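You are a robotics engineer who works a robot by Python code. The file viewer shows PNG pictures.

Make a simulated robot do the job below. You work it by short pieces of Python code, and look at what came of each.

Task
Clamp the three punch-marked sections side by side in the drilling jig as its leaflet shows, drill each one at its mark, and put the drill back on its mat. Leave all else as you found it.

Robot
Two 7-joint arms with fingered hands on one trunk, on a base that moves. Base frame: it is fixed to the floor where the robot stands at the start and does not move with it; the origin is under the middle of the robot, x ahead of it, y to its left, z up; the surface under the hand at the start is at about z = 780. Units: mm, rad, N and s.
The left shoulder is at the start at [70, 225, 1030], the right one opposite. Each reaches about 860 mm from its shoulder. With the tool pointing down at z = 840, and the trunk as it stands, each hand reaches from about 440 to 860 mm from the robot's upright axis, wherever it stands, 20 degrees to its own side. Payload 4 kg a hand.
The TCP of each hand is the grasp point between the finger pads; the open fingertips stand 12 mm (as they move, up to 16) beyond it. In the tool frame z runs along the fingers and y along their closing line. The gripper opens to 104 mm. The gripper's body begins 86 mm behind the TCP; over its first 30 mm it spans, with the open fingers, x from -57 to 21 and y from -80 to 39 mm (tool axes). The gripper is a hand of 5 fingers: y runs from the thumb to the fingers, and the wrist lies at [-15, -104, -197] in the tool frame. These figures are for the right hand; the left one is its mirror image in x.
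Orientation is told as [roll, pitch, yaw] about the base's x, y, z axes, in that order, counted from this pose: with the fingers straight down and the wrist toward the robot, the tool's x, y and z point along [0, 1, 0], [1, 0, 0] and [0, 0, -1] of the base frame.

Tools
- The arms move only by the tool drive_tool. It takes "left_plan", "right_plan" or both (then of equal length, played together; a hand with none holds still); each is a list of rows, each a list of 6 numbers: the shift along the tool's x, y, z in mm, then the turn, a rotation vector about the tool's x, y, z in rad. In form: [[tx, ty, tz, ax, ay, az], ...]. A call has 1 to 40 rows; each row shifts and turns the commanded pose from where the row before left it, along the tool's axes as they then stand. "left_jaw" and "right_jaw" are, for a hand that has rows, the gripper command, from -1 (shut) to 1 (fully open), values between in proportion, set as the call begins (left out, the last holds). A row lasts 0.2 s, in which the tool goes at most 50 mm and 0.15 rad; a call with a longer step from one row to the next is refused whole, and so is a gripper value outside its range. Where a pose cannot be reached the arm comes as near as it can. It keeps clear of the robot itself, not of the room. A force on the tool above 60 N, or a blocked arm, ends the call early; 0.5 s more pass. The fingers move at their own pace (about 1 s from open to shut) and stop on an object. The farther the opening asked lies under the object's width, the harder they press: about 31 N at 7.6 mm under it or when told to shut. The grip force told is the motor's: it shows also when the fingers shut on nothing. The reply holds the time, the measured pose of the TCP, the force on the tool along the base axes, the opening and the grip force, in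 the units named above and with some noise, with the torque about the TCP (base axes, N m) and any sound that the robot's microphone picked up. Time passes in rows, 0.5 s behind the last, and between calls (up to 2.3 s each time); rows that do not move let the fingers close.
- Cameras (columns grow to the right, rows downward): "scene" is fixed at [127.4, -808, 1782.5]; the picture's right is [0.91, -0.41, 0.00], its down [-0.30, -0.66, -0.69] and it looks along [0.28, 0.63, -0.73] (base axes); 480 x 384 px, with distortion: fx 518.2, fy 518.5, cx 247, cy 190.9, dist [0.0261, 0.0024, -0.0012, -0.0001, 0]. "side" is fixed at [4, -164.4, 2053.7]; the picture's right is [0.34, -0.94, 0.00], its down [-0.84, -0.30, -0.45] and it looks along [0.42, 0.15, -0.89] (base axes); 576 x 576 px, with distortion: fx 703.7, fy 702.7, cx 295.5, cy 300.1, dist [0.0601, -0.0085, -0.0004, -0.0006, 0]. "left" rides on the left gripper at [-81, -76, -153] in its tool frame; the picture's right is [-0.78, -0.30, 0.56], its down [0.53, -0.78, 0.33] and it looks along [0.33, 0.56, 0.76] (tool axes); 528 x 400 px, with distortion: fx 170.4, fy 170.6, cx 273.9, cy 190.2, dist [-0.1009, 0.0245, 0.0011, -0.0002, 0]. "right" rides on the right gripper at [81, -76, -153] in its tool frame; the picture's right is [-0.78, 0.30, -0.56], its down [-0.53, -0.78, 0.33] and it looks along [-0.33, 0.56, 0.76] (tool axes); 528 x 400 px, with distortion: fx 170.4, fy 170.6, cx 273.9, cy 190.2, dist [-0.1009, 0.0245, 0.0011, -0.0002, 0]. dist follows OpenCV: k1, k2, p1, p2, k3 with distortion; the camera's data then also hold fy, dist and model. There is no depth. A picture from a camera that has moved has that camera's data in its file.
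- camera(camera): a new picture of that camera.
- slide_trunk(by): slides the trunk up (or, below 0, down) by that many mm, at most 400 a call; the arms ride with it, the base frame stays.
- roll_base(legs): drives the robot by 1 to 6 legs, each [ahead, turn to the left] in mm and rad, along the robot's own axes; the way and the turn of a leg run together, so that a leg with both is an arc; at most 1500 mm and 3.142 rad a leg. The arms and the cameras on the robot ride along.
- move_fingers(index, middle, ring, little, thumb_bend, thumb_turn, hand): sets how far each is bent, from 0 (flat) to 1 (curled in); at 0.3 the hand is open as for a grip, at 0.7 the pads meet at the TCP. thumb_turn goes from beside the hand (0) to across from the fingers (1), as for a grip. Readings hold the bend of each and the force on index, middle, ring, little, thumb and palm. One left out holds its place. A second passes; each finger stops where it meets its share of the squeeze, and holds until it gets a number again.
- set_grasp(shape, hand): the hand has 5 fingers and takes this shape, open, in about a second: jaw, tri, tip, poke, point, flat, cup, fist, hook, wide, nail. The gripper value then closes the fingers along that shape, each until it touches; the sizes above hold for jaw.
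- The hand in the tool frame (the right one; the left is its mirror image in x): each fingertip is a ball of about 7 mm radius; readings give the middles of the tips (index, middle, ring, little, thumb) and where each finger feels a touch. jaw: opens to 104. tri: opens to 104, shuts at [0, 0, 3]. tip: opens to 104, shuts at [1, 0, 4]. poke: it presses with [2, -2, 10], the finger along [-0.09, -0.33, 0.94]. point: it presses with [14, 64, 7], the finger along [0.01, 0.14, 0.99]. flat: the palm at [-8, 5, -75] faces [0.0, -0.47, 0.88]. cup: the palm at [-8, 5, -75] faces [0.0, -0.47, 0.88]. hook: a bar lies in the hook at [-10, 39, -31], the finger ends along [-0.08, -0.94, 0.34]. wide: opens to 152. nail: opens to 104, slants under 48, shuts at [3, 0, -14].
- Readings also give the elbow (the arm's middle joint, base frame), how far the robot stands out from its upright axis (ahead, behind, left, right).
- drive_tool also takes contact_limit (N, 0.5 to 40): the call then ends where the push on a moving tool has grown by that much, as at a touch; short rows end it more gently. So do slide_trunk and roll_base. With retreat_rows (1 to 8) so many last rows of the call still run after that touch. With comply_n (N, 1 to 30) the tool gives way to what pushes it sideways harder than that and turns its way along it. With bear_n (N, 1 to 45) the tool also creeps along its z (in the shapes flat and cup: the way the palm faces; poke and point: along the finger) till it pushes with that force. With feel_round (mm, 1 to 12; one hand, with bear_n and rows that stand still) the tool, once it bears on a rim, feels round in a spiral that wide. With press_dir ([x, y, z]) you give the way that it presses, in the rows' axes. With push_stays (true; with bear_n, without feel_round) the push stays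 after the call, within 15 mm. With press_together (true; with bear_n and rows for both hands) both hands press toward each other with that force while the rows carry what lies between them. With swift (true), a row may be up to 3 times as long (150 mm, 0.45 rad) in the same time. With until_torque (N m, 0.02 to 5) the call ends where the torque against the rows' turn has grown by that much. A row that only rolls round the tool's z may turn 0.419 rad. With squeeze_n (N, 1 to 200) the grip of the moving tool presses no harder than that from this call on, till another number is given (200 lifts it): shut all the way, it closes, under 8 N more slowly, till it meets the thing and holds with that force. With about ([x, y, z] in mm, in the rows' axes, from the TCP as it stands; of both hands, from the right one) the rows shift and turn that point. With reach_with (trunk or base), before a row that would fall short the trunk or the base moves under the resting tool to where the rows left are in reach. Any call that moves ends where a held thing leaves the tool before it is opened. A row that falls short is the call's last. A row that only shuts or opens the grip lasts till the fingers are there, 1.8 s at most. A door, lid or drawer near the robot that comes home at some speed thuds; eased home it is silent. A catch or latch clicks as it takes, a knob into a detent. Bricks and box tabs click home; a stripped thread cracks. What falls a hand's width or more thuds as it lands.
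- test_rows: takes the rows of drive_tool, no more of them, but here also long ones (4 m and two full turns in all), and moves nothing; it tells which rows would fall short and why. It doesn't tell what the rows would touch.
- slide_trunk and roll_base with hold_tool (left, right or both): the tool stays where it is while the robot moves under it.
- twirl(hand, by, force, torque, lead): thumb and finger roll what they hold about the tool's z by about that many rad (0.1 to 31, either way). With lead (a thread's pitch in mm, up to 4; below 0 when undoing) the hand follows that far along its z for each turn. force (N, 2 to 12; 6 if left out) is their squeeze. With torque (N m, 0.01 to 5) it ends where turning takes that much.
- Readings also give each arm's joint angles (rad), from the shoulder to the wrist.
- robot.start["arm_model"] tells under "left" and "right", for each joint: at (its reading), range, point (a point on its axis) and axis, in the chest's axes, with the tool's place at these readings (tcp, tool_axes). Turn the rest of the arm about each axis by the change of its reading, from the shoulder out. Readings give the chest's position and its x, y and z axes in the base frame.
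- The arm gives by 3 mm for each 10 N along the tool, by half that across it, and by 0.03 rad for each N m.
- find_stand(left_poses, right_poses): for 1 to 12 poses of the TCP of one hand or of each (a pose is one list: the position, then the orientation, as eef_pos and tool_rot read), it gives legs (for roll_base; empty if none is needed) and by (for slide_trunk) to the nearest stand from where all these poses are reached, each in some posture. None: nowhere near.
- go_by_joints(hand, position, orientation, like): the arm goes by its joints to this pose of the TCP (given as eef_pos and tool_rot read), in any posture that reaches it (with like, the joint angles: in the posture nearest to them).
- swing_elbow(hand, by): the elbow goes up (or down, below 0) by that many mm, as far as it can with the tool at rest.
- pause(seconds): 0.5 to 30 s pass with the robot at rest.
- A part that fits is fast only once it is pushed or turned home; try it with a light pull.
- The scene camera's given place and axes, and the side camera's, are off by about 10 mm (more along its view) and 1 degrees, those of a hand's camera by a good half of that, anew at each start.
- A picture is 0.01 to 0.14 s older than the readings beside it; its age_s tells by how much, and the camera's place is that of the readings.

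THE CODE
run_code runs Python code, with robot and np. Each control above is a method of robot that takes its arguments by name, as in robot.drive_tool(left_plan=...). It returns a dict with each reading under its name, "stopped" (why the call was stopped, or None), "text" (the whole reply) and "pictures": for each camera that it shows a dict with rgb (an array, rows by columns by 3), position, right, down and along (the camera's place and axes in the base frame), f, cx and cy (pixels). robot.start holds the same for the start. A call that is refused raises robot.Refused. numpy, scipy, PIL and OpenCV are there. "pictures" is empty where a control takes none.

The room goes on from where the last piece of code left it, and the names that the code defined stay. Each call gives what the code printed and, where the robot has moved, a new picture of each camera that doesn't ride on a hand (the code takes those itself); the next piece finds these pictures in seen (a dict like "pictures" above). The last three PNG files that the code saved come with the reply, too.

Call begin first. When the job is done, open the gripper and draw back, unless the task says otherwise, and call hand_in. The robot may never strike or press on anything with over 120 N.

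Request:
begin()

```text
The code runs in /workdir/runs/start0.
time: 0.0
left_eef_pos: [647.9, 224.8, 943.8]
left_tool_rot: [-0.001, 0.0, 0.001]
left_force: [-0.4, -0.2, 0.6]
left_torque: [-0.02, -0.02, -0.01]
left_finger_gap: 103.8
left_gripper_force: 0.0
left_shape: jaw
left_bend: [0.3, 0.3, 0.3, 0.3, 0.3, 0.97]
left_finger forces: [0.0, 0.0, 0.0, 0.0, 0.0, 0.0]
left_fingertips: [[-6.2, 58.3, 3.5], [11.1, 59.1, 4.2], [27.4, 59.9, -0.2], [43.7, 57.4, -18.7], [-0.3, -58.9, 1.4]]
left_joint angles: [1.129, 0.391, -0.407, 1.55, 0.539, -1.85, 0.382]
left_elbow: [356.2, 343.6, 916.0]
right_eef_pos: [544.7, 19.9, 947.4]
right_tool_rot: [0.0, 0.001, 0.0]
right_force: [0.1, 0.3, 0.2]
right_torque: [0.04, -0.05, -0.02]
right_finger_gap: 103.5
right_gripper_force: 0.1
right_shape: jaw
right_bend: [0.3, 0.3, 0.3, 0.3, 0.3, 0.97]
right_finger forces: [0.1, 0.0, 0.1, 0.0, 0.0, 0.0]
right_fingertips: [[5.6, 57.9, 2.9], [-11.1, 58.8, 4.2], [-28.0, 59.5, 0.5], [-42.6, 57.1, -19.0], [-0.2, -59.2, 1.9]]
right_joint angles: [1.621, 0.248, -1.276, 1.709, -2.133, 1.756, -1.82]
right_elbow: [393.5, -288.1, 1050.7]
trunk travel left (down, up): [-525.0, 415.0]
robot x, y, heading: [0.6, 3.1, 0.0]
stands out: [723.0, 270.0, 417.0, 351.0]
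chest position: [0.5, 0.3, 1030.4]
chest axes: [[1.0, 0.0, -0.0002], [0.0, 1.0, -0.0001], [0.0002, 0.0001, 1.0]]
at 0 s; pictures: scene, side
```

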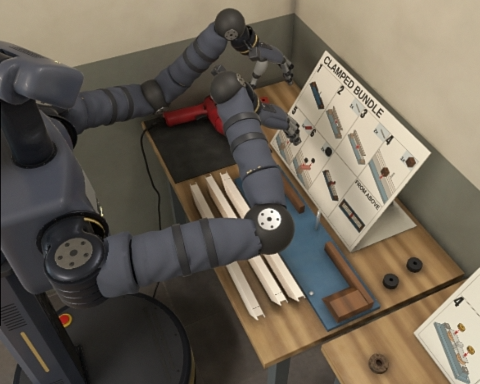

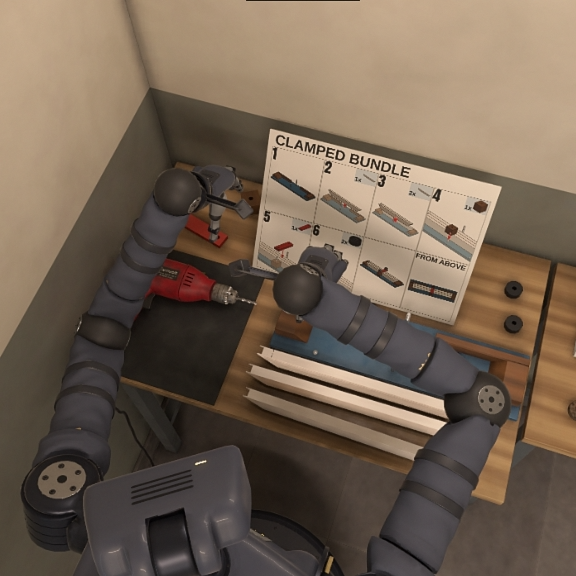

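```python
from PIL import Image
import cv2, json
print(robot.start.keys())
print(robot.start["arm_model"])
def save(p,name,scale=2,crop=None):
    im=Image.fromarray(np.asarray(p['rgb']).astype(np.uint8))
    if crop: im=im.crop(crop)
    im=im.resize((int(im.width*scale),int(im.height*scale)),Image.LANCZOS); im.save(name)
r=robot.camera(camera='right'); print(r.keys()); pr=r['pictures']['right']; print({k:v for k,v in pr.items() if k!='rgb'})
l=robot.camera(camera='left'); pl=l['pictures']['left']
save(pr,'r.png',2);save(pl,'l.png',2)
s=robot.camera(camera='side')['pictures']['side']
save(s,'s.png',4,(240,110,520,340))
```

```text
dict_keys(['stopped', 'text', 'time', 'left_eef_pos', 'left_tool_rot', 'left_force', 'left_torque', 'left_finger_gap', 'left_gripper_force', 'left_shape', 'left_bend', 'left_finger forces', 'left_fingertips', 'left_joint angles', 'left_elbow', 'right_eef_pos', 'right_tool_rot', 'right_force', 'right_torque', 'right_finger_gap', 'right_gripper_force', 'right_shape', 'right_bend', 'right_finger forces', 'right_fingertips', 'right_joint angles', 'right_elbow', 'trunk travel left (down, up)', 'robot x, y, heading', 'stands out', 'chest position', 'chest axes', 'pictures', 'arm_model'])
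{'left': {'at': [1.12836, 0.39078, -0.40684, 1.55038, 0.53931, -1.85075, 0.38223], 'range': [[-1.15192, 2.96706], [-0.40143, 2.56563], [-2.56563, 2.56563], [0.03491, 2.51327], [-2.86234, 2.86234], [-2.00713, 2.00713], [-3.00197, 3.00197]], 'point': [[69.8, 154.9, 0.1], [69.8, 224.9, 0.1], [152.5, 262.6, -39.1], [356.2, 343.3, -115.1], [426.8, 315.5, -48.2], [542.0, 240.0, 111.4], [575.1, 240.0, 67.5]], 'axis': [[0.0, -1.0, -0.0001], [0.4279, -0.0001, 0.9038], [-0.8357, -0.3809, 0.3956], [0.1468, -0.8491, -0.5074], [-0.5461, 0.3581, -0.7573], [-0.2975, -0.928, -0.2242], [-0.6016, -0.0001, 0.7988]], 'slides': [False, False, False, False, False, False, False], 'tcp': [646.4, 225.1, -85.9], 'tool_axes': [[-0.0004, 1.0, -0.0002], [1.0, 0.0004, -0.0002], [-0.0002, -0.0002, -1.0]]}, 'right': {'at': [1.62124, 0.24801, -1.27549, 1.70955, -2.13209, 1.75528, -1.82073], 'range': [[-1.15192, 2.96706], [-0.40143, 2.56563], [-2.56563, 2.56563], [0.03491, 2.51327], [-2.86234, 2.86234], [-2.00713, 2.00713], [-3.00197, 3.00197]], 'point': [[69.8, -155.1, 0.1], [69.8, -225.1, 0.1], [165.6, -249.4, 4.9], [393.7, -287.5, 22.3], [421.8, -195.3, 53.2], [439.4, 5.5, 114.9], [472.5, 5.5, 71.0]], 'axis': [[0.0, -1.0, -0.0001], [0.0507, 0.0001, -0.9987], [0.9682, -0.2454, 0.0491], [-0.1198, -0.2822, 0.9519], [0.0837, 0.9525, 0.2929], [-0.7737, 0.2474, -0.5833], [0.602, 0.0001, -0.7985]], 'slides': [False, False, False, False, False, False, False], 'tcp': [543.9, 20.5, -82.3], 'tool_axes': [[0.0, 1.0, 0.0001], [1.0, 0.0, 0.0002], [0.0002, 0.0001, -1.0]]}}
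dict_keys(['stopped', 'text', 'taken', 'pictures'])
{'position': array([ 466.8,  100.6, 1100.9]), 'right': array([ 0.2965, -0.7759,  0.5569]), 'down': array([-0.7766, -0.5352, -0.3323]), 'along': array([ 0.5558, -0.334 , -0.7612]), 'f': 170.4, 'cx': 273.9, 'cy': 190.2, 'fy': 170.6, 'dist': array([-0.1009,  0.0245,  0.0011, -0.0002,  0.    ]), 'model': 'radial', 'age_s': 0.042}
at 0 s; pictures: r.png, l.png, s.png
```

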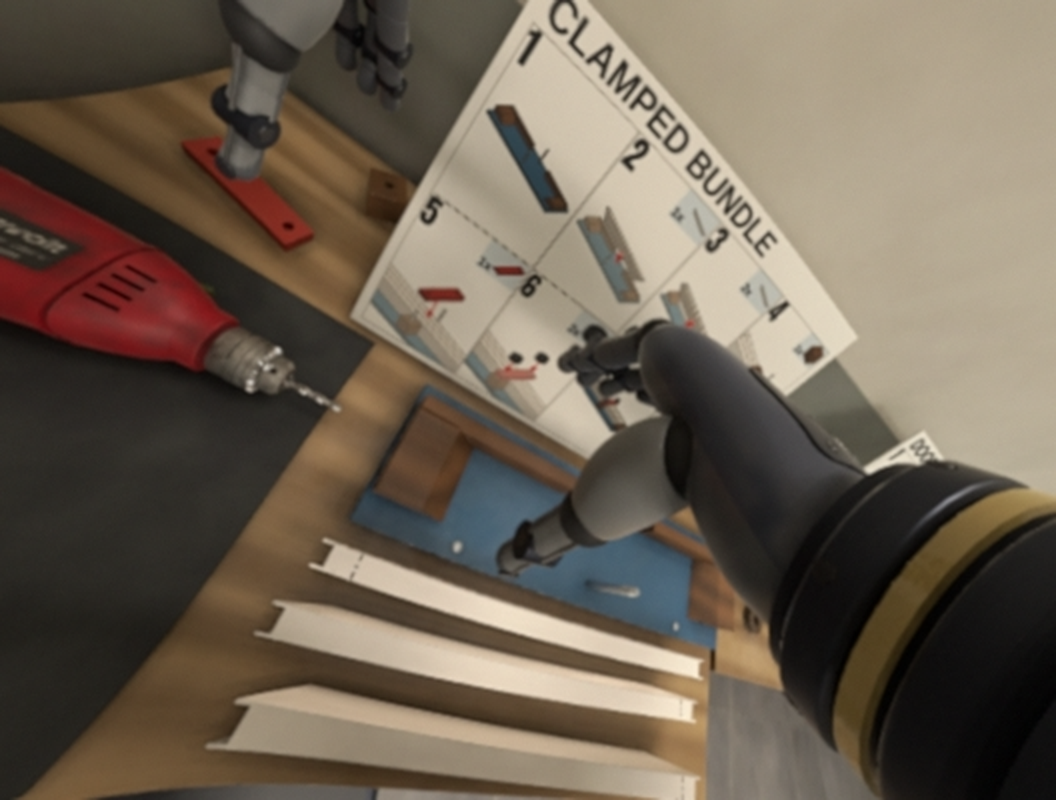

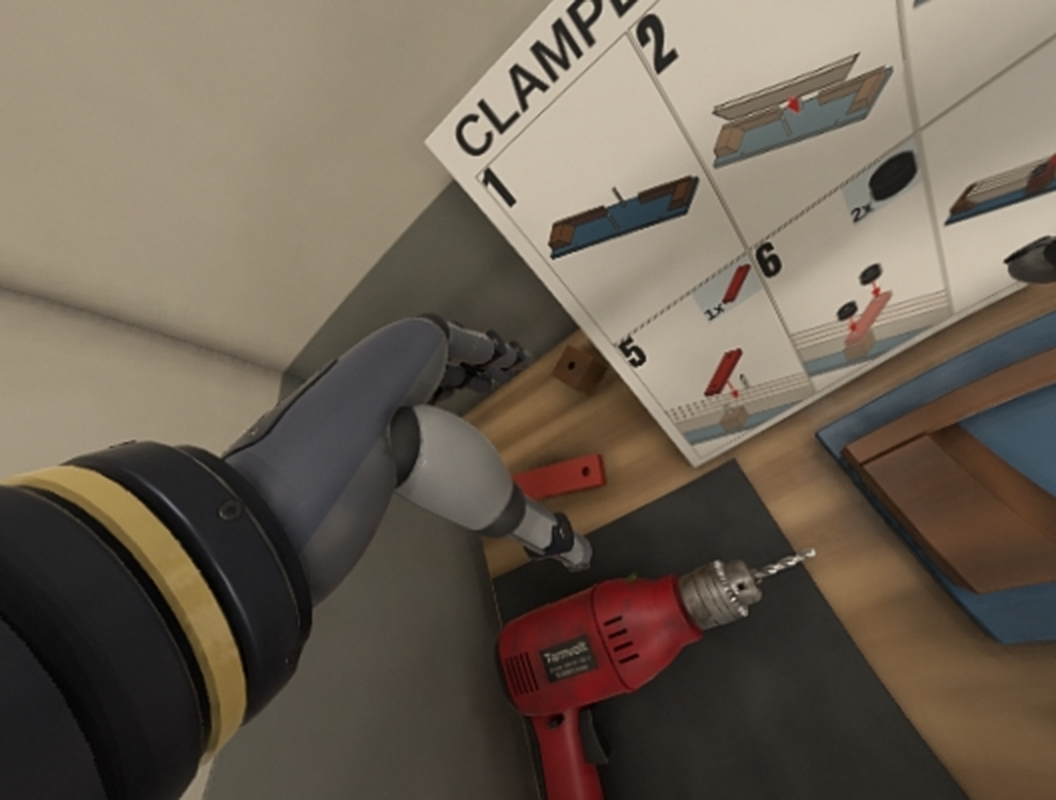

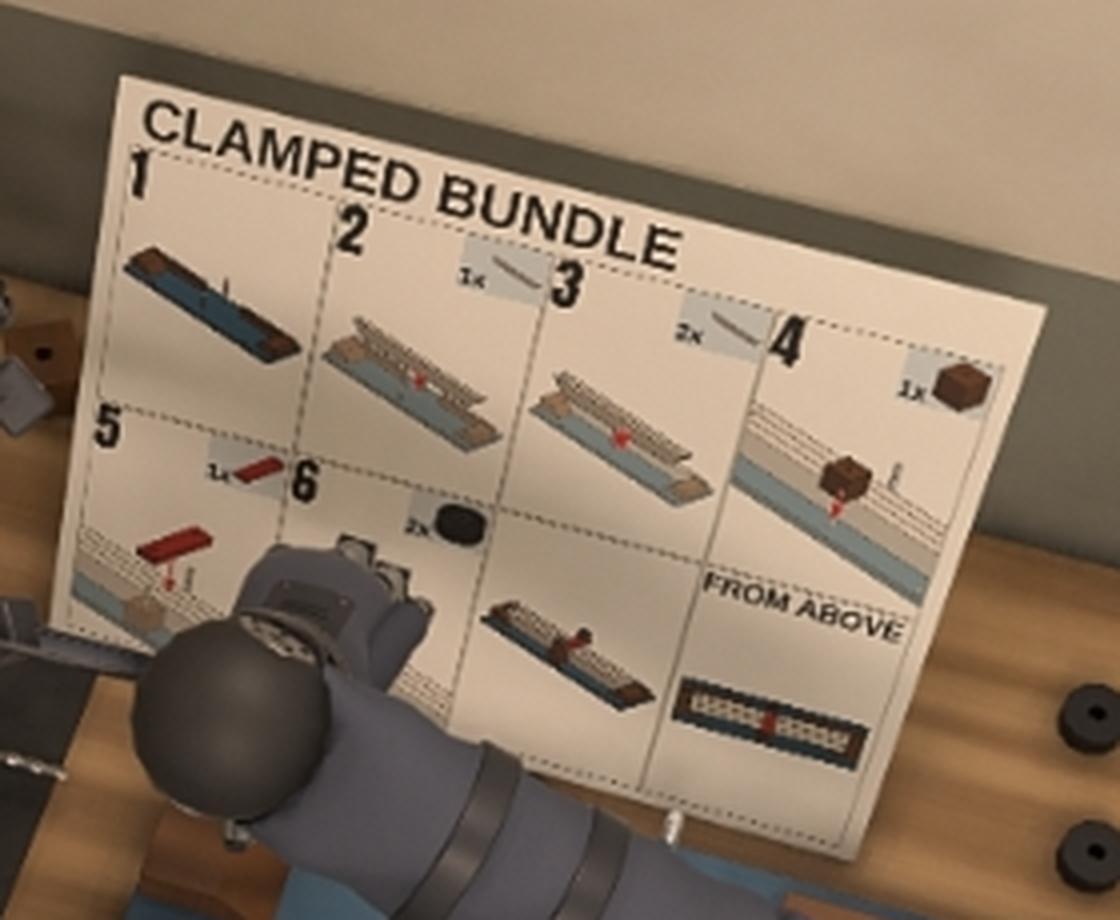

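```python
from scipy.spatial.transform import Rotation as Ro
import time
np.set_printoptions(precision=3,suppress=True,linewidth=160)
R0=np.array([[0,1,0],[1,0,0],[0,0,-1.]]).T
def rpy2R(r): return Ro.from_euler('xyz',r).as_matrix()@R0
def R2rpy(R): return Ro.from_matrix(R@R0.T).as_euler('xyz')
ST={'r':robot.start}
def upd(r):
    if 'left_eef_pos' in r: ST['r']=r
    if r.get('stopped'): print('STOPPED:',r['stopped'])
    return r
def pose(h): 
    r=ST['r']; return np.array(r[h+'_eef_pos'],float), rpy2R(r[h+'_tool_rot'])
def show(h):
    r=ST['r']; print(h,'t',r['time'],'pos',r[h+'_eef_pos'],'rot',r[h+'_tool_rot'],'F',r[h+'_force'],'T',r[h+'_torque'],'gap',r[h+'_finger_gap'],'gf',r[h+'_gripper_force'],'ff',r[h+'_finger forces'])
    for ln in r['text'].split('\n'):
        if any(w in ln.lower() for w in ['sound','heard','short','touch','microph']): print('  >',ln)
def rows_between(p0,Ra,p1,Rb,step=40,rstep=0.12,n=None):
    rv=Ro.from_matrix(Ra.T@Rb).as_rotvec()
    if n is None: n=max(1,int(np.ceil(max(np.linalg.norm(p1-p0)/step,np.linalg.norm(rv)/rstep))))
    rows=[];R=Ra.copy()
    for i in range(n):
        rows.append(list(R.T@((p1-p0)/n))+list(rv/n)); R=R@Ro.from_rotvec(rv/n).as_matrix()
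    return [[float(x) for x in r] for r in rows]
def plan(h,wps,step=40,rstep=0.12):
    p,R=pose(h); rows=[]
    for w in wps:
        p1=np.array(w[0],float) if w[0] is not None else p
        R1=R if w[1] is None else (w[1] if np.ndim(w[1])==2 else rpy2R(w[1]))
        rows+=rows_between(p,R,p1,R1,step,rstep); p,R=p1,R1
    return rows
def mv(h,p=None,R=None,step=40,rstep=0.12,jaw=None,quiet=False,**kw):
    rows=plan(h,[(p,R)],step,rstep)
    while rows:
        a={h+'_plan':rows[:40]}; rows=rows[40:]
        if jaw is not None: a[h+'_jaw']=jaw
        r=upd(robot.drive_tool(**a,**kw))
        if r['stopped']: break
    if not quiet: show(h)
    return r
def rel(h,d,**kw): return mv(h,pose(h)[0]+np.array(d,float),**kw)
def test(h,wps):
    r=robot.test_rows(**{h+'_plan':plan(h,wps)[:40]}); print(r['text']); return r
PICS={}
def cam(c,name=None):
    p=robot.camera(camera=c)['pictures'][c]
    if name: PICS[name]=p
    return p
def K(p): return np.array([[p['f'],0,p['cx']],[0,p.get('fy',p['f']),p['cy']],[0,0,1.]])
def Rc(p): return np.array([p['right'],p['down'],p['along']]).T
def ray(p,uv):
    xy=cv2.undistortPointsIter(np.array([[uv]],float),K(p),np.array(p['dist'],float),None,None,(3,100,1e-9))[0,0]
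    d=Rc(p)@np.array([xy[0],xy[1],1]); return np.array(p['position'],float),d/np.linalg.norm(d)
def onz(p,uv,z):
    o,d=ray(p,uv); return o+d*(z-o[2])/d[2]
def proj(p,X):
    X=np.atleast_2d(np.array(X,float)); c=(X-p['position'])@Rc(p)
    return cv2.projectPoints(c,np.zeros(3),np.zeros(3),K(p),np.array(p['dist'],float))[0][:,0]
def tri(obs):
    A=np.zeros((3,3));b=np.zeros(3)
    for p,uv in obs:
        o,d=ray(p,uv); M=np.eye(3)-np.outer(d,d);A+=M;b+=M@o
    X=np.linalg.solve(A,b); return X,[np.round(proj(p,X)[0]-uv,1) for p,uv in obs]
sd=robot.start['pictures']['side']; sc=robot.start['pictures']['scene']
for n,uv in dict(leafBL=(250,267),leafBR=(454,325),nut1=(513,290),nut2=(513,325),drilltip=(256,302),secA=(245,395),secAr=(415,460),tableFL=(122,378),tableFR=(503,503),block=(250,200),strap=(225,240)).items(): print(n,onz(sd,uv,780))
print(tri([(sd,(270,129)),(sc,(326,51))]),tri([(sd,(501,186)),(sc,(432,152))]),tri([(sd,(454,325)),(sc,(351,252))]))
```

```text
leafBL [645.084 165.178 780.   ]
leafBR [ 658.346 -264.129  780.   ]
nut1 [ 774.704 -357.12   780.   ]
nut2 [ 697.529 -373.309  780.   ]
drilltip [573.585 124.246 780.   ]
secA [382.821  72.734 780.   ]
secAr [ 372.186 -262.398  780.   ]
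tableFL [336.034 306.257 780.   ]
tableFR [ 351.782 -426.654  780.   ]
block [800.824 225.911 780.   ]
strap [688.206 238.612 780.   ]
(array([ 777.922,  157.975, 1073.349]), [array([ 1.3, -3.5]), array([-2.1,  1.7])]) (array([ 788.554, -252.806, 1072.222]), [array([ 0.4, -1. ]), array([-0.7,  0.5])]) (array([ 633.896, -260.224,  831.249]), [array([ 0.2, -0.9]), array([-0.6,  0.4])])
at 0 s; pictures: none, as the robot has not moved
```

```python
test('right',[((480,-100,1050),None),((480,-450,1080),None)])
test('left',[((600,260,1080),None)])
```

```text
every row is in reach
right fingertips at the last pose, as now bent (base frame): [[537.0, -444.0, 1077.0], [538.0, -461.0, 1076.0], [538.0, -478.0, 1080.0], [536.0, -493.0, 1099.0], [420.0, -450.0, 1078.0]]
every row is in reach
left fingertips at the last pose, as now bent (base frame): [[657.0, 254.0, 1077.0], [658.0, 271.0, 1076.0], [659.0, 288.0, 1080.0], [656.0, 303.0, 1099.0], [540.0, 260.0, 1078.0]]
at 0 s; pictures: scene, side
```

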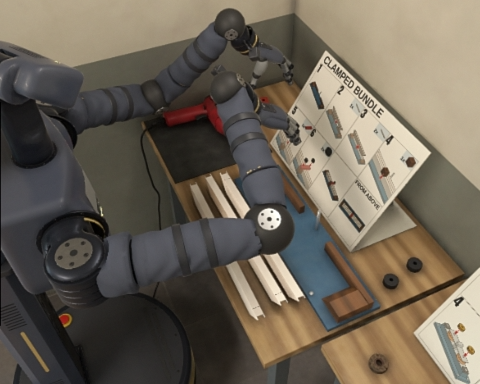

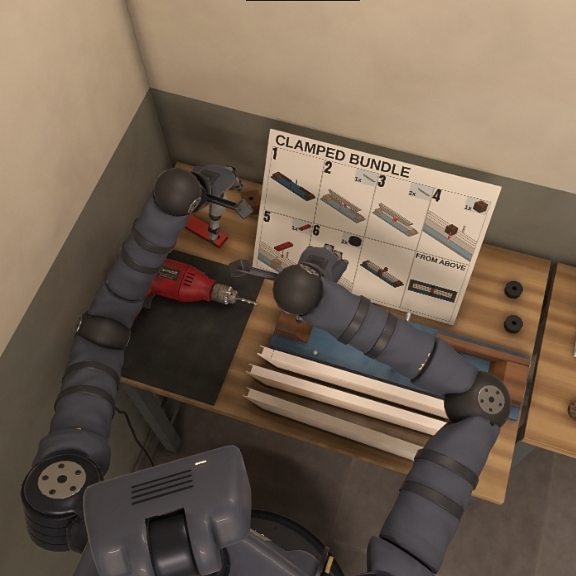

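```python
mv('right',(520,-120,1000)); p=cam('right','r1'); save(p,'r1.png',2)
mv('right',(520,-300,1000)); p=cam('right','r2'); save(p,'r2.png',2)
mv('right',(450,-500,1050)); p=cam('right','r3'); save(p,'r3.png',2)
print(ST['r']['right_elbow'],ST['r']['stands out'])
```

```text
right t 1.3 pos [521.7, -119.2, 1000.9] rot [0.002, -0.001, 0.002] F [0.0, -0.2, -0.6] T [0.01, 0.0, 0.01] gap 103.6 gf 0.3 ff [0.1, 0.1, 0.0, 0.0, 0.1, 0.1]
right t 3.0 pos [520.1, -302.9, 998.9] rot [0.0, 0.001, 0.0] F [0.3, 0.2, 0.5] T [0.02, 0.0, 0.01] gap 103.6 gf 0.0 ff [0.0, 0.1, 0.0, 0.1, 0.1, 0.0]
right t 4.7 pos [447.2, -498.2, 1049.1] rot [0.0, 0.001, 0.0] F [-1.0, 0.3, 0.3] T [-0.01, 0.02, -0.03] gap 103.6 gf 0.1 ff [0.0, 0.0, 0.0, 0.0, 0.1, 0.0]
[111.1, -554.1, 1048.9] [723.0, 270.0, 418.0, 611.0]
at 5 s; pictures: scene, side, r1.png, r2.png, r3.png
```

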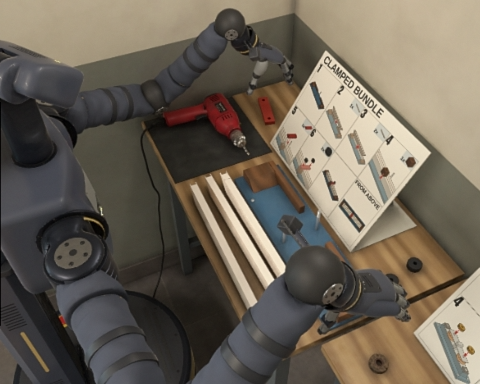

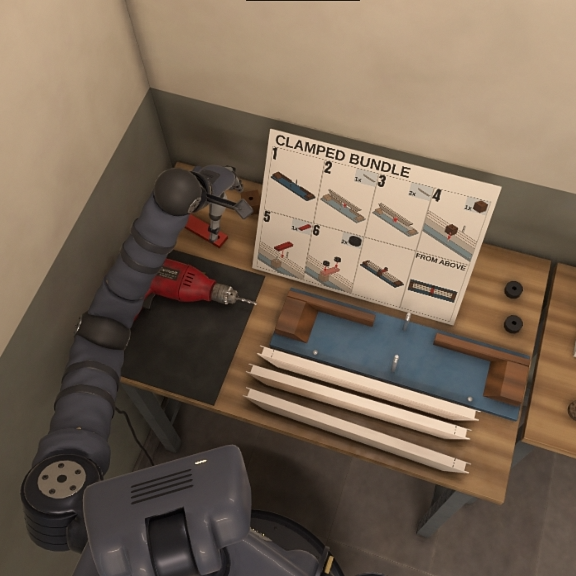

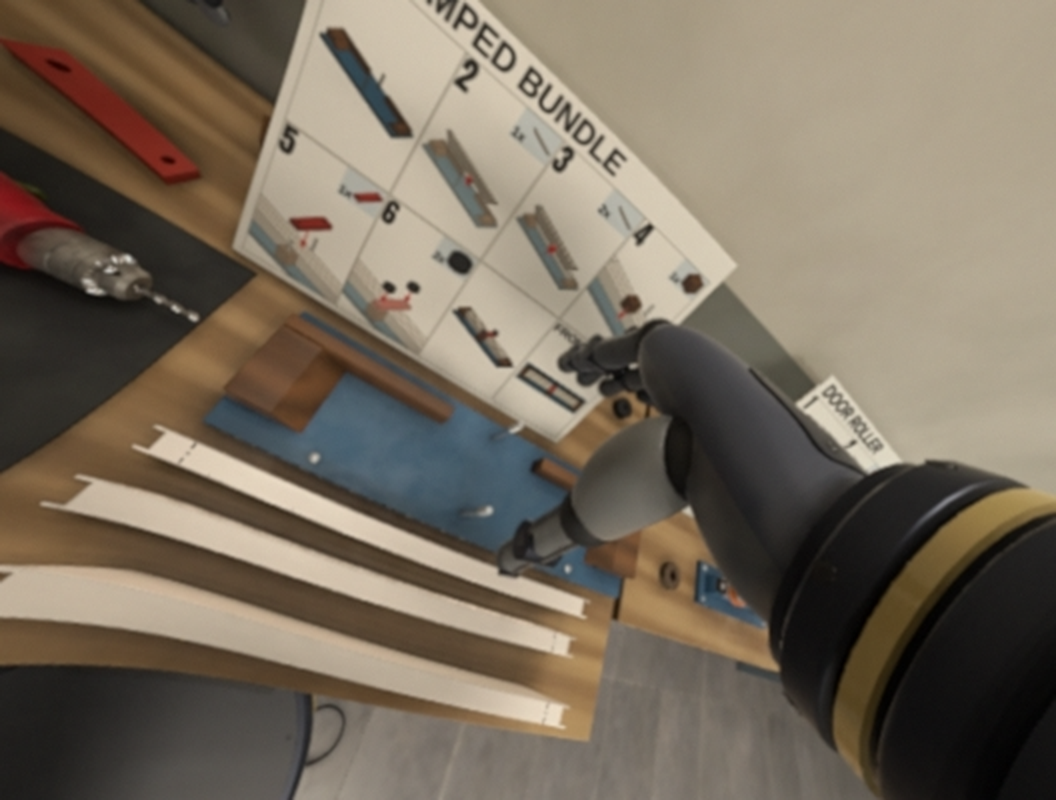

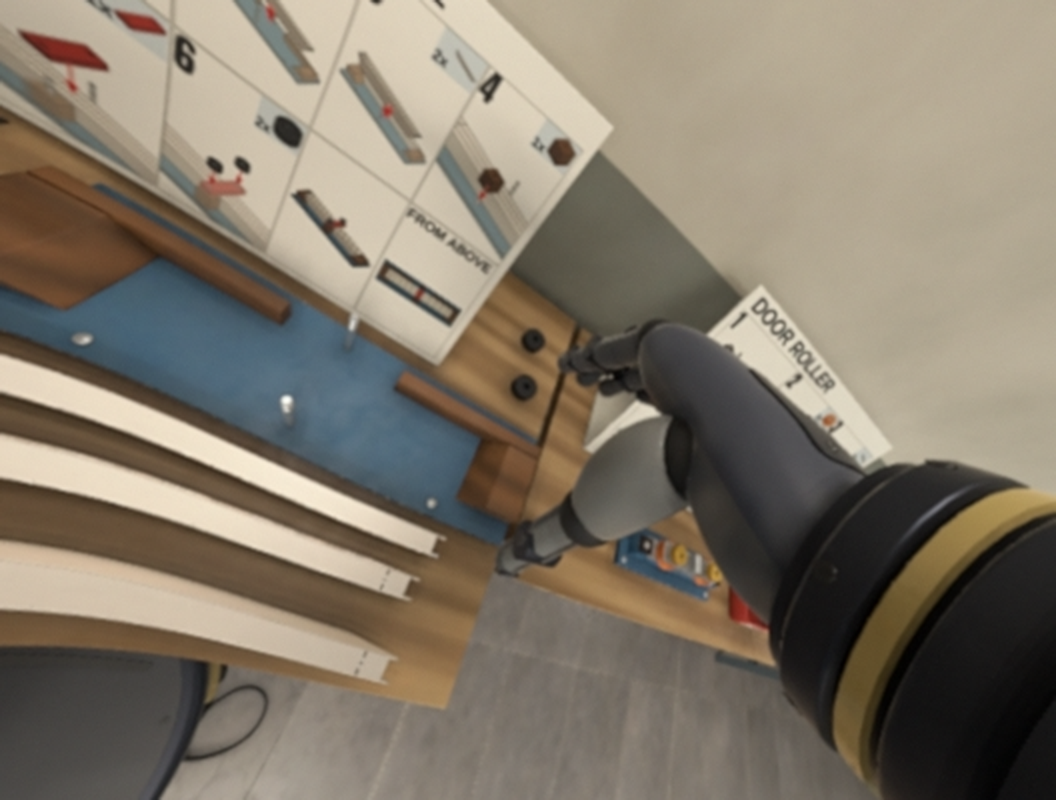

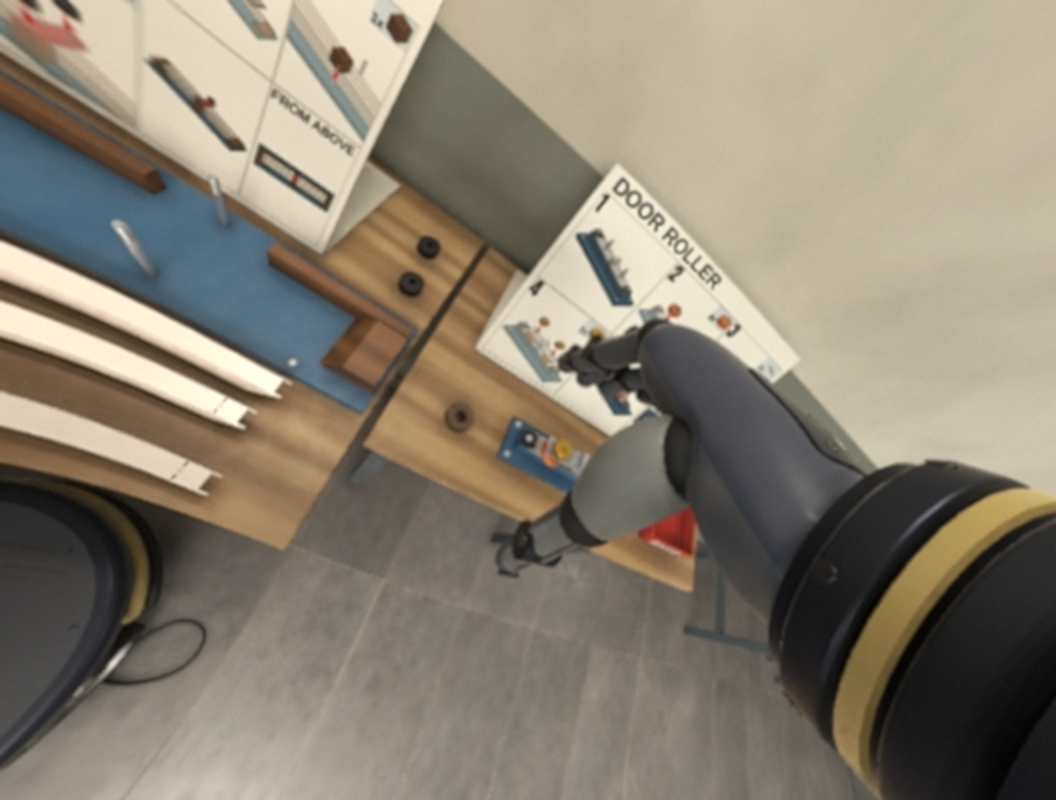

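```python
PICS['r0']=pr; PICS['l0']=pl; PICS['s1']=seen['side']; PICS['c1']=seen['scene']
P=PICS
def h2(u,v,s=2): return ((u+.5)/s-.5,(v+.5)/s-.5)
def T(*a): 
    X,e=tri([(P[n],h2(u,v) if n[0] in 'rl' else (u,v)) for n,u,v in a]); print(X.round(1),[list(x) for x in e]); return X
T(('r1',557,441),('r2',441,365),('r3',324,253),('s1',454,325))
T(('r0',351,317),('r1',233,246),('l0',696,466),('s1',251,268))
T(('r0',857,337),('r1',737,265),('r2',613,127),('s1',501,186))
print('studs tops')
T(('r1',488,511),('r2',287,403),('r3',118,226),('r0',634,593))
T(('r1',520,428),('r2',354,316),('r3',213,180))
print('stud bases')
T(('r1',464,514),('r2',289,421),('r3',152,272),('r0',590,585))
T(('r1',496,438),('r2',349,347),('r3',225,224))
print('screws')
T(('r1',314,457),('r2',83,339),('r0',457,547))
T(('r1',568,568),('r2',431,503),('r3',292,362),('r0',676,626))
print('table corner');T(('r1',588,741),('r2',446,708),('r3',284,549))
save(P['s1'],'s.png',4,(235,270,540,490))
```

```text
[ 644.  -250.5  784.2] [[np.float64(2.1), np.float64(0.2)], [np.float64(1.8), np.float64(-0.9)], [np.float64(3.2), np.float64(0.3)], [np.float64(-8.2), np.float64(3.2)]]
[634.9 173.  782.9] [[np.float64(1.8), np.float64(-1.6)], [np.float64(3.3), np.float64(0.3)], [np.float64(3.9), np.float64(-1.5)], [np.float64(-6.4), np.float64(1.2)]]
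[ 803.2 -250.7 1041.5] [[np.float64(-1.5), np.float64(-2.0)], [np.float64(1.0), np.float64(-0.4)], [np.float64(3.9), np.float64(1.6)], [np.float64(-3.7), np.float64(2.7)]]
studs tops
[ 504.3 -159.6  856.6] [[np.float64(-0.1), np.float64(0.9)], [np.float64(-0.7), np.float64(-0.9)], [np.float64(1.9), np.float64(0.1)], [np.float64(-0.1), np.float64(0.4)]]
[ 592.6 -157.5  857.4] [[np.float64(-0.1), np.float64(-0.1)], [np.float64(-0.4), np.float64(0.9)], [np.float64(0.5), np.float64(-0.7)]]
stud bases
[ 504.2 -159.6  795.5] [[np.float64(-0.4), np.float64(0.2)], [np.float64(0.4), np.float64(-0.0)], [np.float64(0.4), np.float64(-0.5)], [np.float64(-0.1), np.float64(0.4)]]
[ 593.2 -158.6  796.4] [[np.float64(-0.5), np.float64(0.9)], [np.float64(-0.4), np.float64(-0.1)], [np.float64(1.1), np.float64(-0.6)]]
screws
[491.   -9.8 791.7] [[np.float64(0.3), np.float64(0.7)], [np.float64(0.1), np.float64(-0.6)], [np.float64(-0.3), np.float64(-0.1)]]
[ 497.4 -308.5  791.9] [[np.float64(-0.0), np.float64(0.7)], [np.float64(-0.0), np.float64(-0.6)], [np.float64(0.6), np.float64(-0.5)], [np.float64(-0.3), np.float64(0.4)]]
table corner
[ 338.  -408.1  777. ] [[np.float64(0.2), np.float64(0.5)], [np.float64(-0.6), np.float64(-0.2)], [np.float64(0.5), np.float64(-0.2)]]
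at 5 s; pictures: s.png
```

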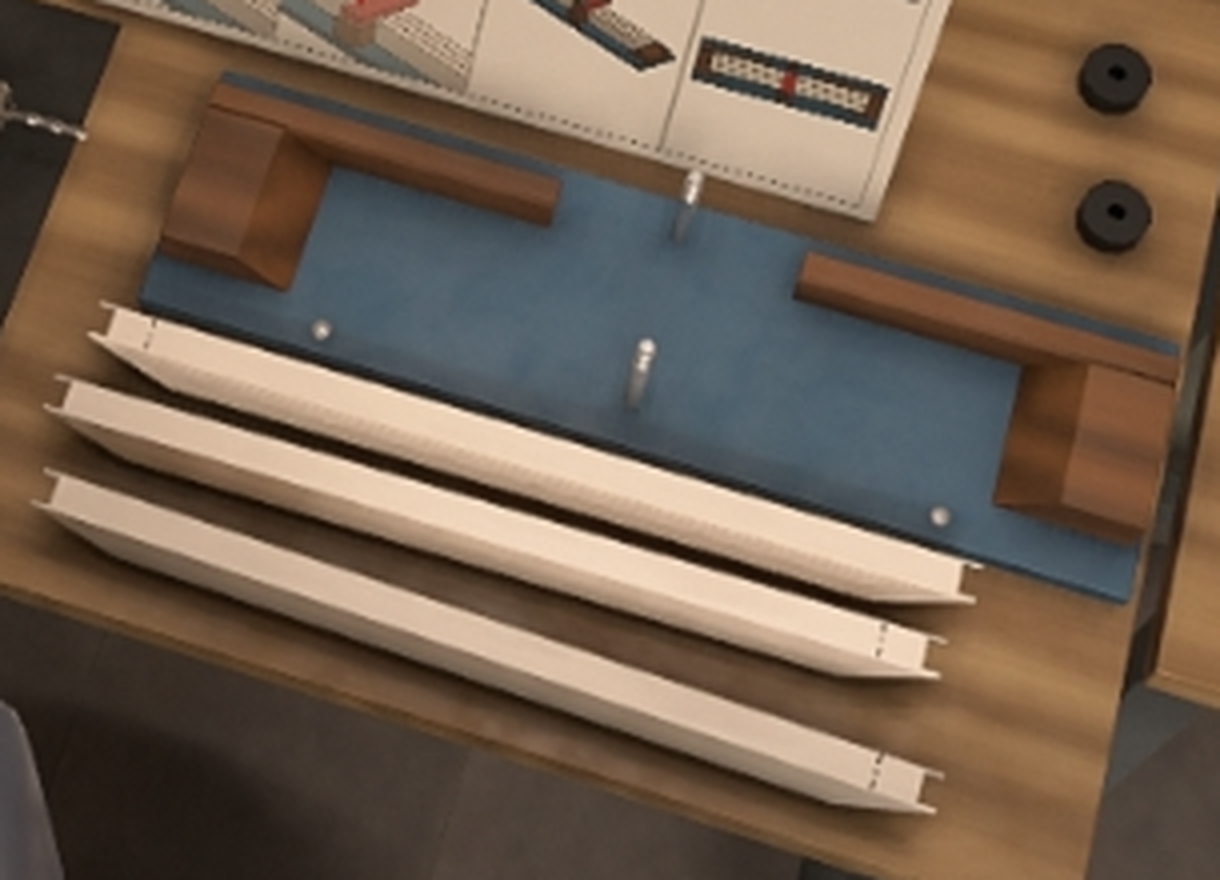

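```python
LN=np.array([-0.846,0,0.532]); LP=np.array([638,0,783.])
def handpts(h,p,R):
    sx=1 if h=='right' else -1
    pts=[(sx*x,y,z) for x in(-58,24) for y in(-68,74) for z in(-129,11)]
    pts+=[(sx*81+a,-76+b,-153+c) for a in(-25,25) for b in(-25,25) for c in (-25,25)]
    pts+=[(-15*sx+a,-104+b,-197+c) for a in(-45,45) for b in(-45,45) for c in (-45,45)]
    return np.array(pts)@R.T+p
def clear(h,p,R):
    if np.ndim(R)==1:R=rpy2R(R)
    q=handpts(h,np.array(p,float),R); sx=1 if h=='right' else -1
    c=np.array(p)+R@np.array([81*sx,-76,-153])
    print('leaflet clearance',((q-LP)@LN).min().round(),'zmin',q[:,2].min().round(),'cam',c.round(),'camdist',((c-LP)@LN).round())
for rp in [(0,0,0),(0,0.3,0),(0,0.5,0),(0,0.3,0.5),(0.3,0.4,0.5)]:
    clear('left',(600,60,920),rp)
test('left',[((600,225,960),None),((600,60,930),(0,0.3,0.3)),((600,-100,930),(0,0.3,0.3))])
```

```text
leaflet clearance 37.0 zmin 909.0 cam [ 524.  -21. 1073.] camdist 251.0
leaflet clearance 31.0 zmin 888.0 cam [ 573.  -21. 1089.] camdist 218.0
leaflet clearance 31.0 zmin 875.0 cam [ 607.  -21. 1091.] camdist 190.0
leaflet clearance 28.0 zmin 888.0 cam [ 615.  -24. 1089.] camdist 182.0
leaflet clearance 28.0 zmin 875.0 cam [ 639.  -58. 1062.] camdist 148.0
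every row is in reach
left fingertips at the last pose, as now bent (base frame): [[652.0, -89.0, 910.0], [648.0, -73.0, 909.0], [645.0, -56.0, 913.0], [643.0, -41.0, 932.0], [544.0, -117.0, 946.0]]
at 5 s; pictures: scene, side
```

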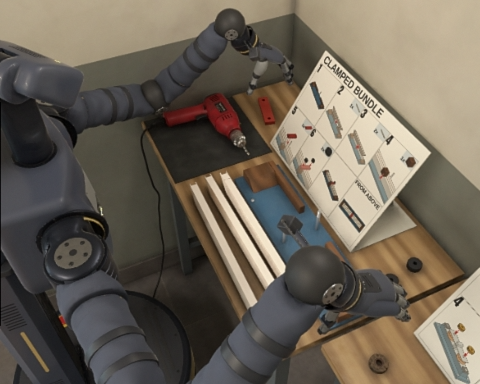

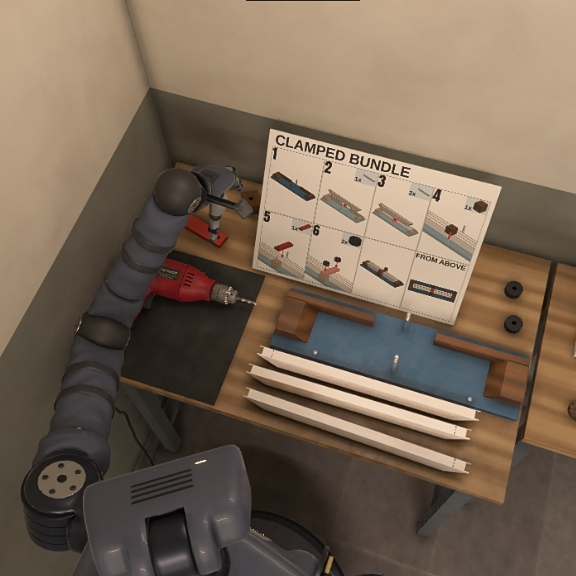

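```python
def rect(p,O,U,V,w,h,s,interp=cv2.INTER_CUBIC):
    # O: top-left corner in mm, U right, V down, w,h mm, s px/mm
    uu,vv=np.meshgrid((np.arange(int(w*s))+.5)/s,(np.arange(int(h*s))+.5)/s)
    X=np.array(O,float)+uu[...,None]*np.array(U,float)+vv[...,None]*np.array(V,float)
    c=(X-p['position'])@Rc(p); x=c[...,0]/c[...,2];y=c[...,1]/c[...,2]
    k1,k2,p1,p2,k3=p['dist']; r2=x*x+y*y; f=1+k1*r2+k2*r2*r2
    u=p['f']*(x*f+2*p1*x*y+p2*(r2+2*x*x))+p['cx']; v=p.get('fy',p['f'])*(y*f+p1*(r2+2*y*y)+2*p2*x*y)+p['cy']
    u[c[...,2]<=0]=-10
    return cv2.remap(np.asarray(p['rgb']).astype(np.uint8),u.astype(np.float32),v.astype(np.float32),interp)
LV=np.array([-0.532,0,-0.846])
def leaf(p,y0=175,w=430,v0=0,h=310,s=3): return rect(p,np.array([803,y0,1042.])+v0*LV,(0,-1,0),LV,w,h,s)
def sv(a,n): Image.fromarray(a).save(n)
mv('left',(580,225,970))
mv('left',(600,130,930),(0,0.3,0.3)); p=cam('left','l1'); sv(leaf(p),'a.png')
mv('left',(600,0,930),(0,0.3,0.3)); p=cam('left','l2'); sv(leaf(p),'b.png')
mv('left',(600,-100,930),(0,0.3,0.3)); p=cam('left','l3'); sv(leaf(p),'c.png')
print(ST['r']['left_elbow'],ST['r']['stands out'])
```

```text
STOPPED: stopped in row 2 (left hand): the arm was blocked (forearm on something outside); the commanded pose is now the measured one
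left t 5.8 pos [582.1, 222.8, 969.1] rot [0.004, -0.01, 0.001] F [0.2, 0.9, -0.5] T [0.04, 0.01, 0.02] gap 103.8 gf 0.1 ff [0.0, 0.1, 0.0, 0.1, 0.1, 0.0]
left t 7.1 pos [602.2, 129.4, 929.6] rot [0.0, 0.301, 0.301] F [0.4, 1.0, 0.5] T [0.0, -0.01, 0.02] gap 103.8 gf 0.1 ff [0.0, 0.0, 0.0, 0.1, 0.0, 0.1]
left t 8.9 pos [599.3, 2.3, 931.5] rot [-0.004, 0.303, 0.299] F [0.1, -0.1, -0.3] T [0.03, 0.0, 0.0] gap 103.8 gf 0.1 ff [0.0, 0.0, 0.0, 0.1, 0.1, 0.0]
left t 10.0 pos [601.4, -100.6, 927.1] rot [0.001, 0.301, 0.299] F [-0.5, 0.1, -0.2] T [0.01, -0.01, 0.02] gap 103.8 gf 0.0 ff [0.0, 0.0, 0.1, 0.0, 0.0, 0.0]
[387.4, 159.8, 1090.8] [681.0, 270.0, 308.0, 612.0]
at 10 s; pictures: scene, side, a.png, b.png, c.png
```

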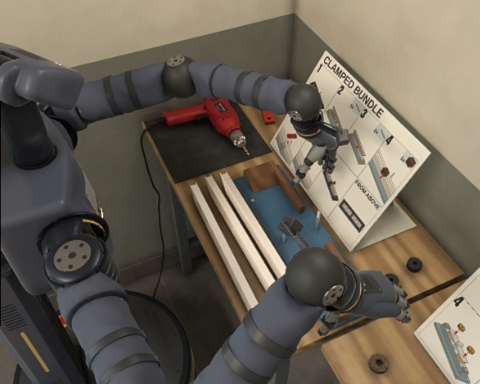

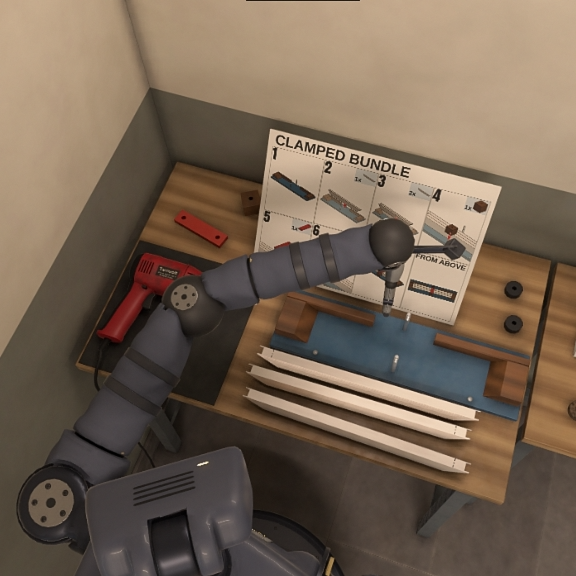

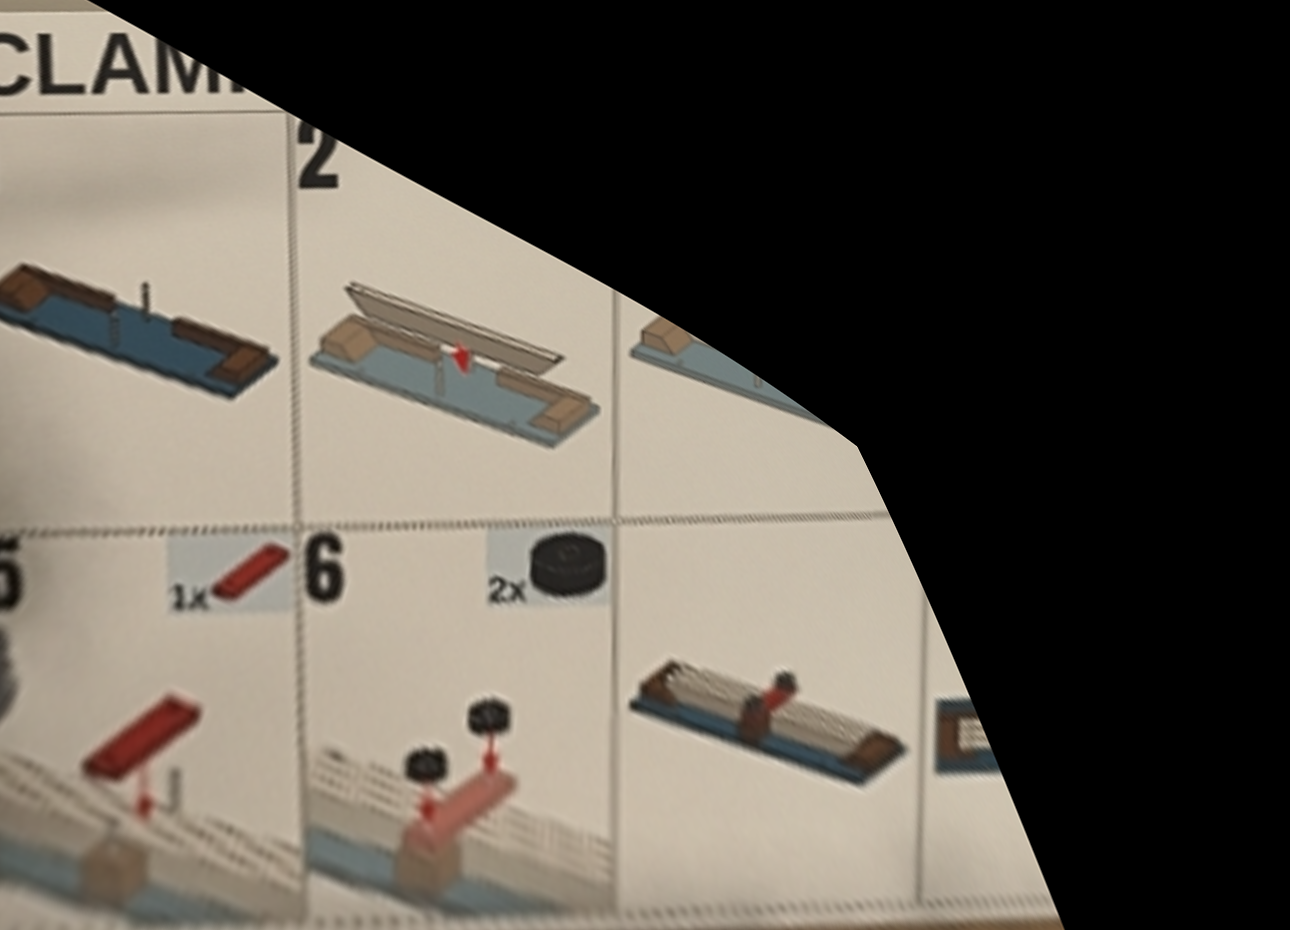

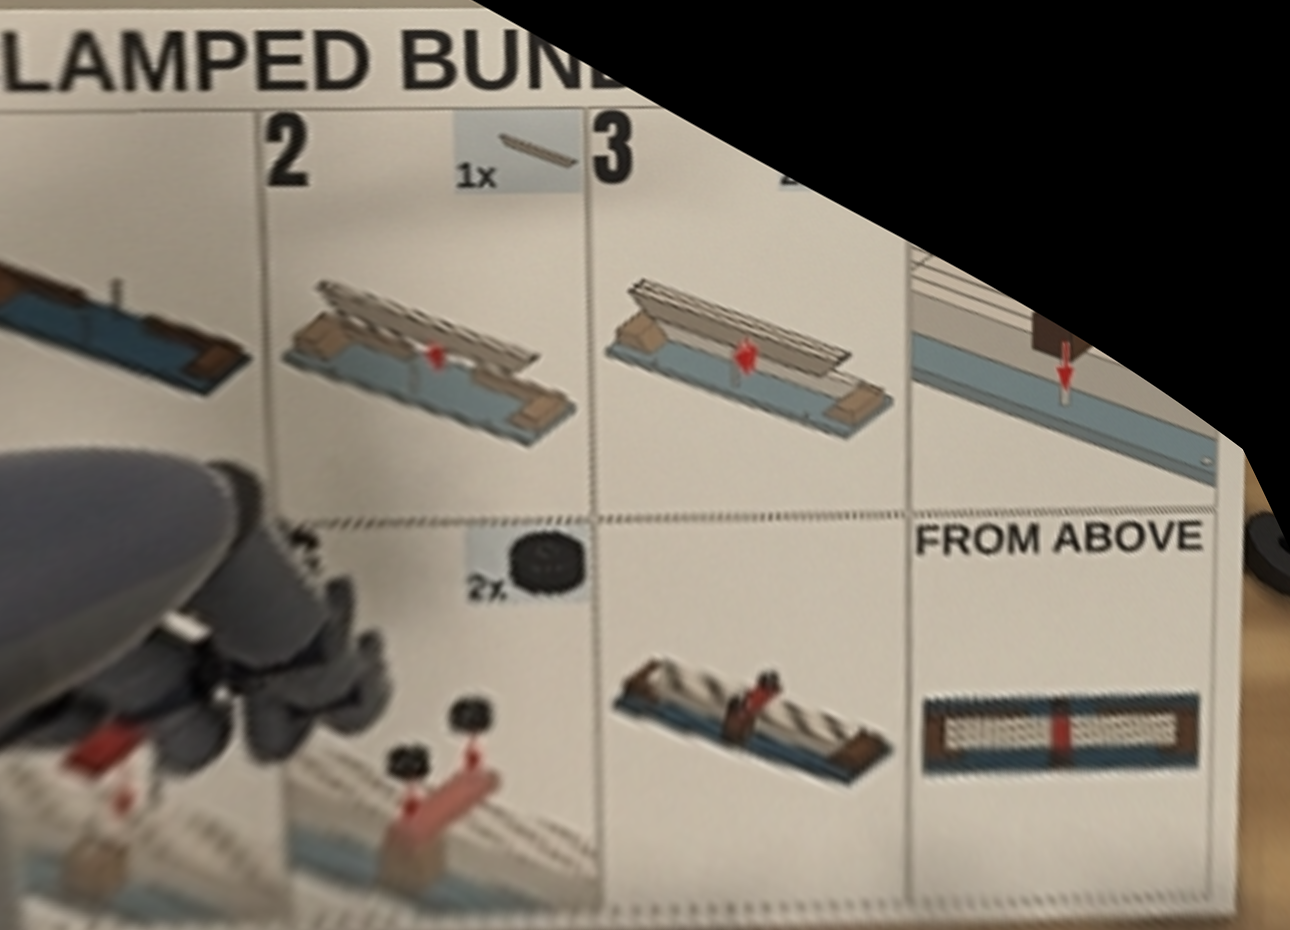

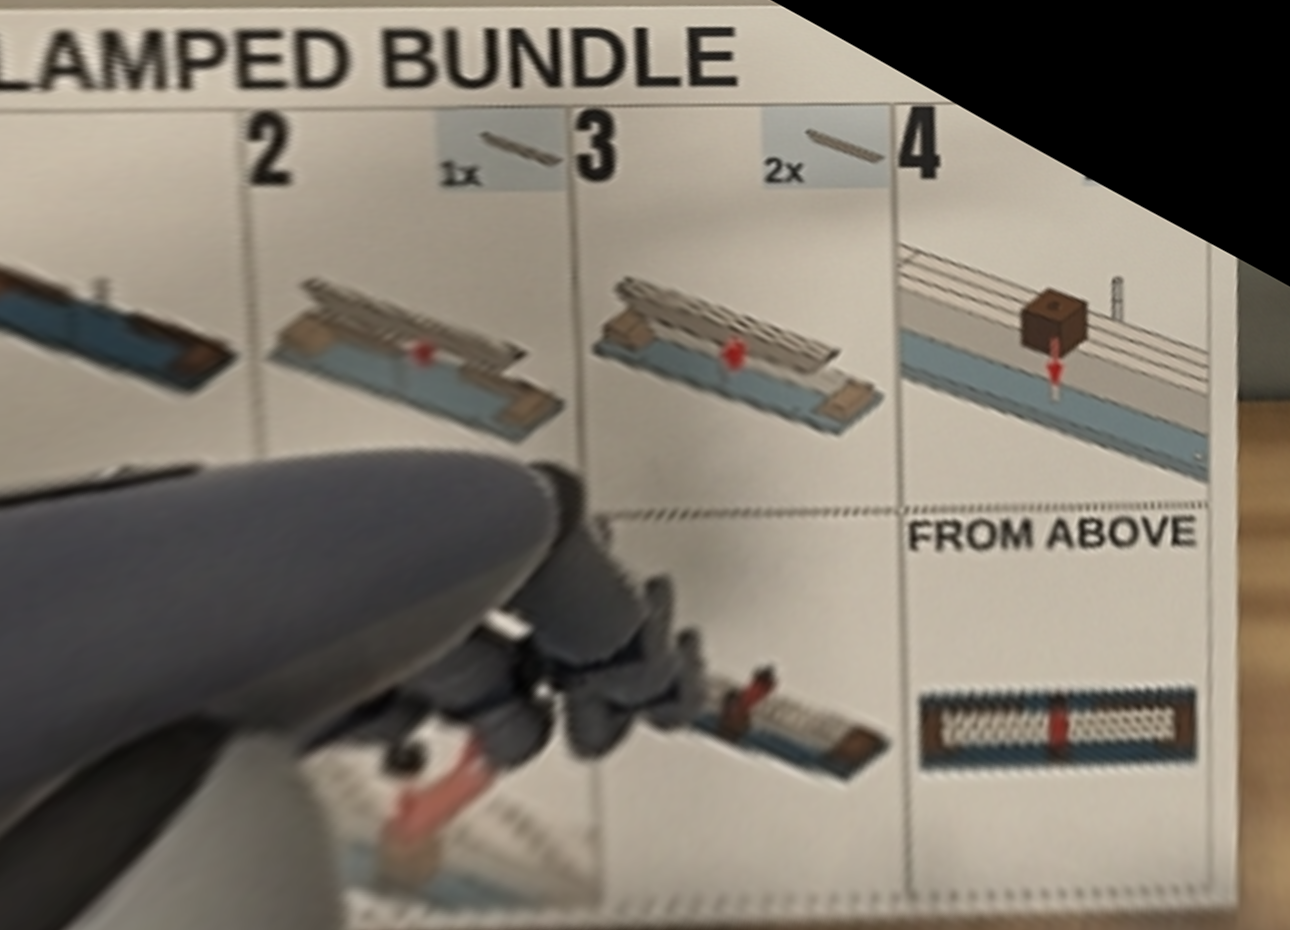

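```python
class Stop(Exception): pass
_mv=mv
def mv(h,p=None,R=None,ok=False,**kw):
    r=_mv(h,p,R,**kw)
    if r['stopped'] and not ok: raise Stop(r['stopped'])
    return r
def fakecam(h,p,R):
    sx=1 if h=='right' else -1
    src=P['r1'] if h=='right' else P['l1']
    rt=np.array([-0.776,0.297*sx,-0.557*sx]);dn=np.array([-0.535*sx,-0.777,0.332]);al=np.array([-0.334*sx,0.556,0.761])
    q={k:src[k] for k in('f','fy','cx','cy','dist')}
    q.update(position=p+R@np.array([81*sx,-76,-153]),right=R@rt,down=R@dn,along=R@al); return q
tg=np.array([803,-178,1042.])+243*LV
from scipy.optimize import minimize
def cost(v,verbose=False):
    p=v[:3]*100;R=rpy2R(v[3:]);q=fakecam('left',p,R);pts=handpts('left',p,R)
    uv=proj(q,[tg,tg+[0,-1,0],tg+LV,tg+[0,50,0],tg+[0,-50,0]])
    s=np.linalg.svd(uv[1:3]-uv[0])[1]
    pen=max(0,25-((pts-LP)@LN).min())+max(0,870-pts[:,2].min())
    for u in uv[[3,4]]: pen+=max(0,u[0]-515)+max(0,300-u[0])+max(0,15-u[1])+max(0,u[1]-385)
    pen+=100*np.maximum(0,np.abs(v[3:])-[0.7,0.6,0.7]).sum()
    if verbose: print(v,s,uv[[3,4]],pen)
    return -s[1]+0.1*pen
best=min((minimize(cost,np.array([6,-0.5,9.2,0,0.3,0.3])+np.random.randn(6)*.2,method='Nelder-Mead',options=dict(maxiter=1500)) for _ in range(6)),key=lambda o:o.fun)
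cost(best.x,True); cost(np.array([6,0,9.3,0,.3,.3]),True)
test('left',[(best.x[:3]*100,best.x[3:])])
```

```text
[ 5.999 -0.05   9.016  0.35  -0.133  0.142] [1.457 1.011] [[376.911 123.892]
 [514.988  15.012]] 0.0
[6.  0.  9.3 0.  0.3 0.3] [0.908 0.536] [[372.03  146.874]
 [456.003 119.892]] 0.0
every row is in reach
left fingertips at the last pose, as now bent (base frame): [[655.0, -1.0, 907.0], [653.0, 16.0, 912.0], [650.0, 30.0, 922.0], [643.0, 37.0, 944.0], [539.0, -12.0, 895.0]]
at 10 s; pictures: scene, side
```

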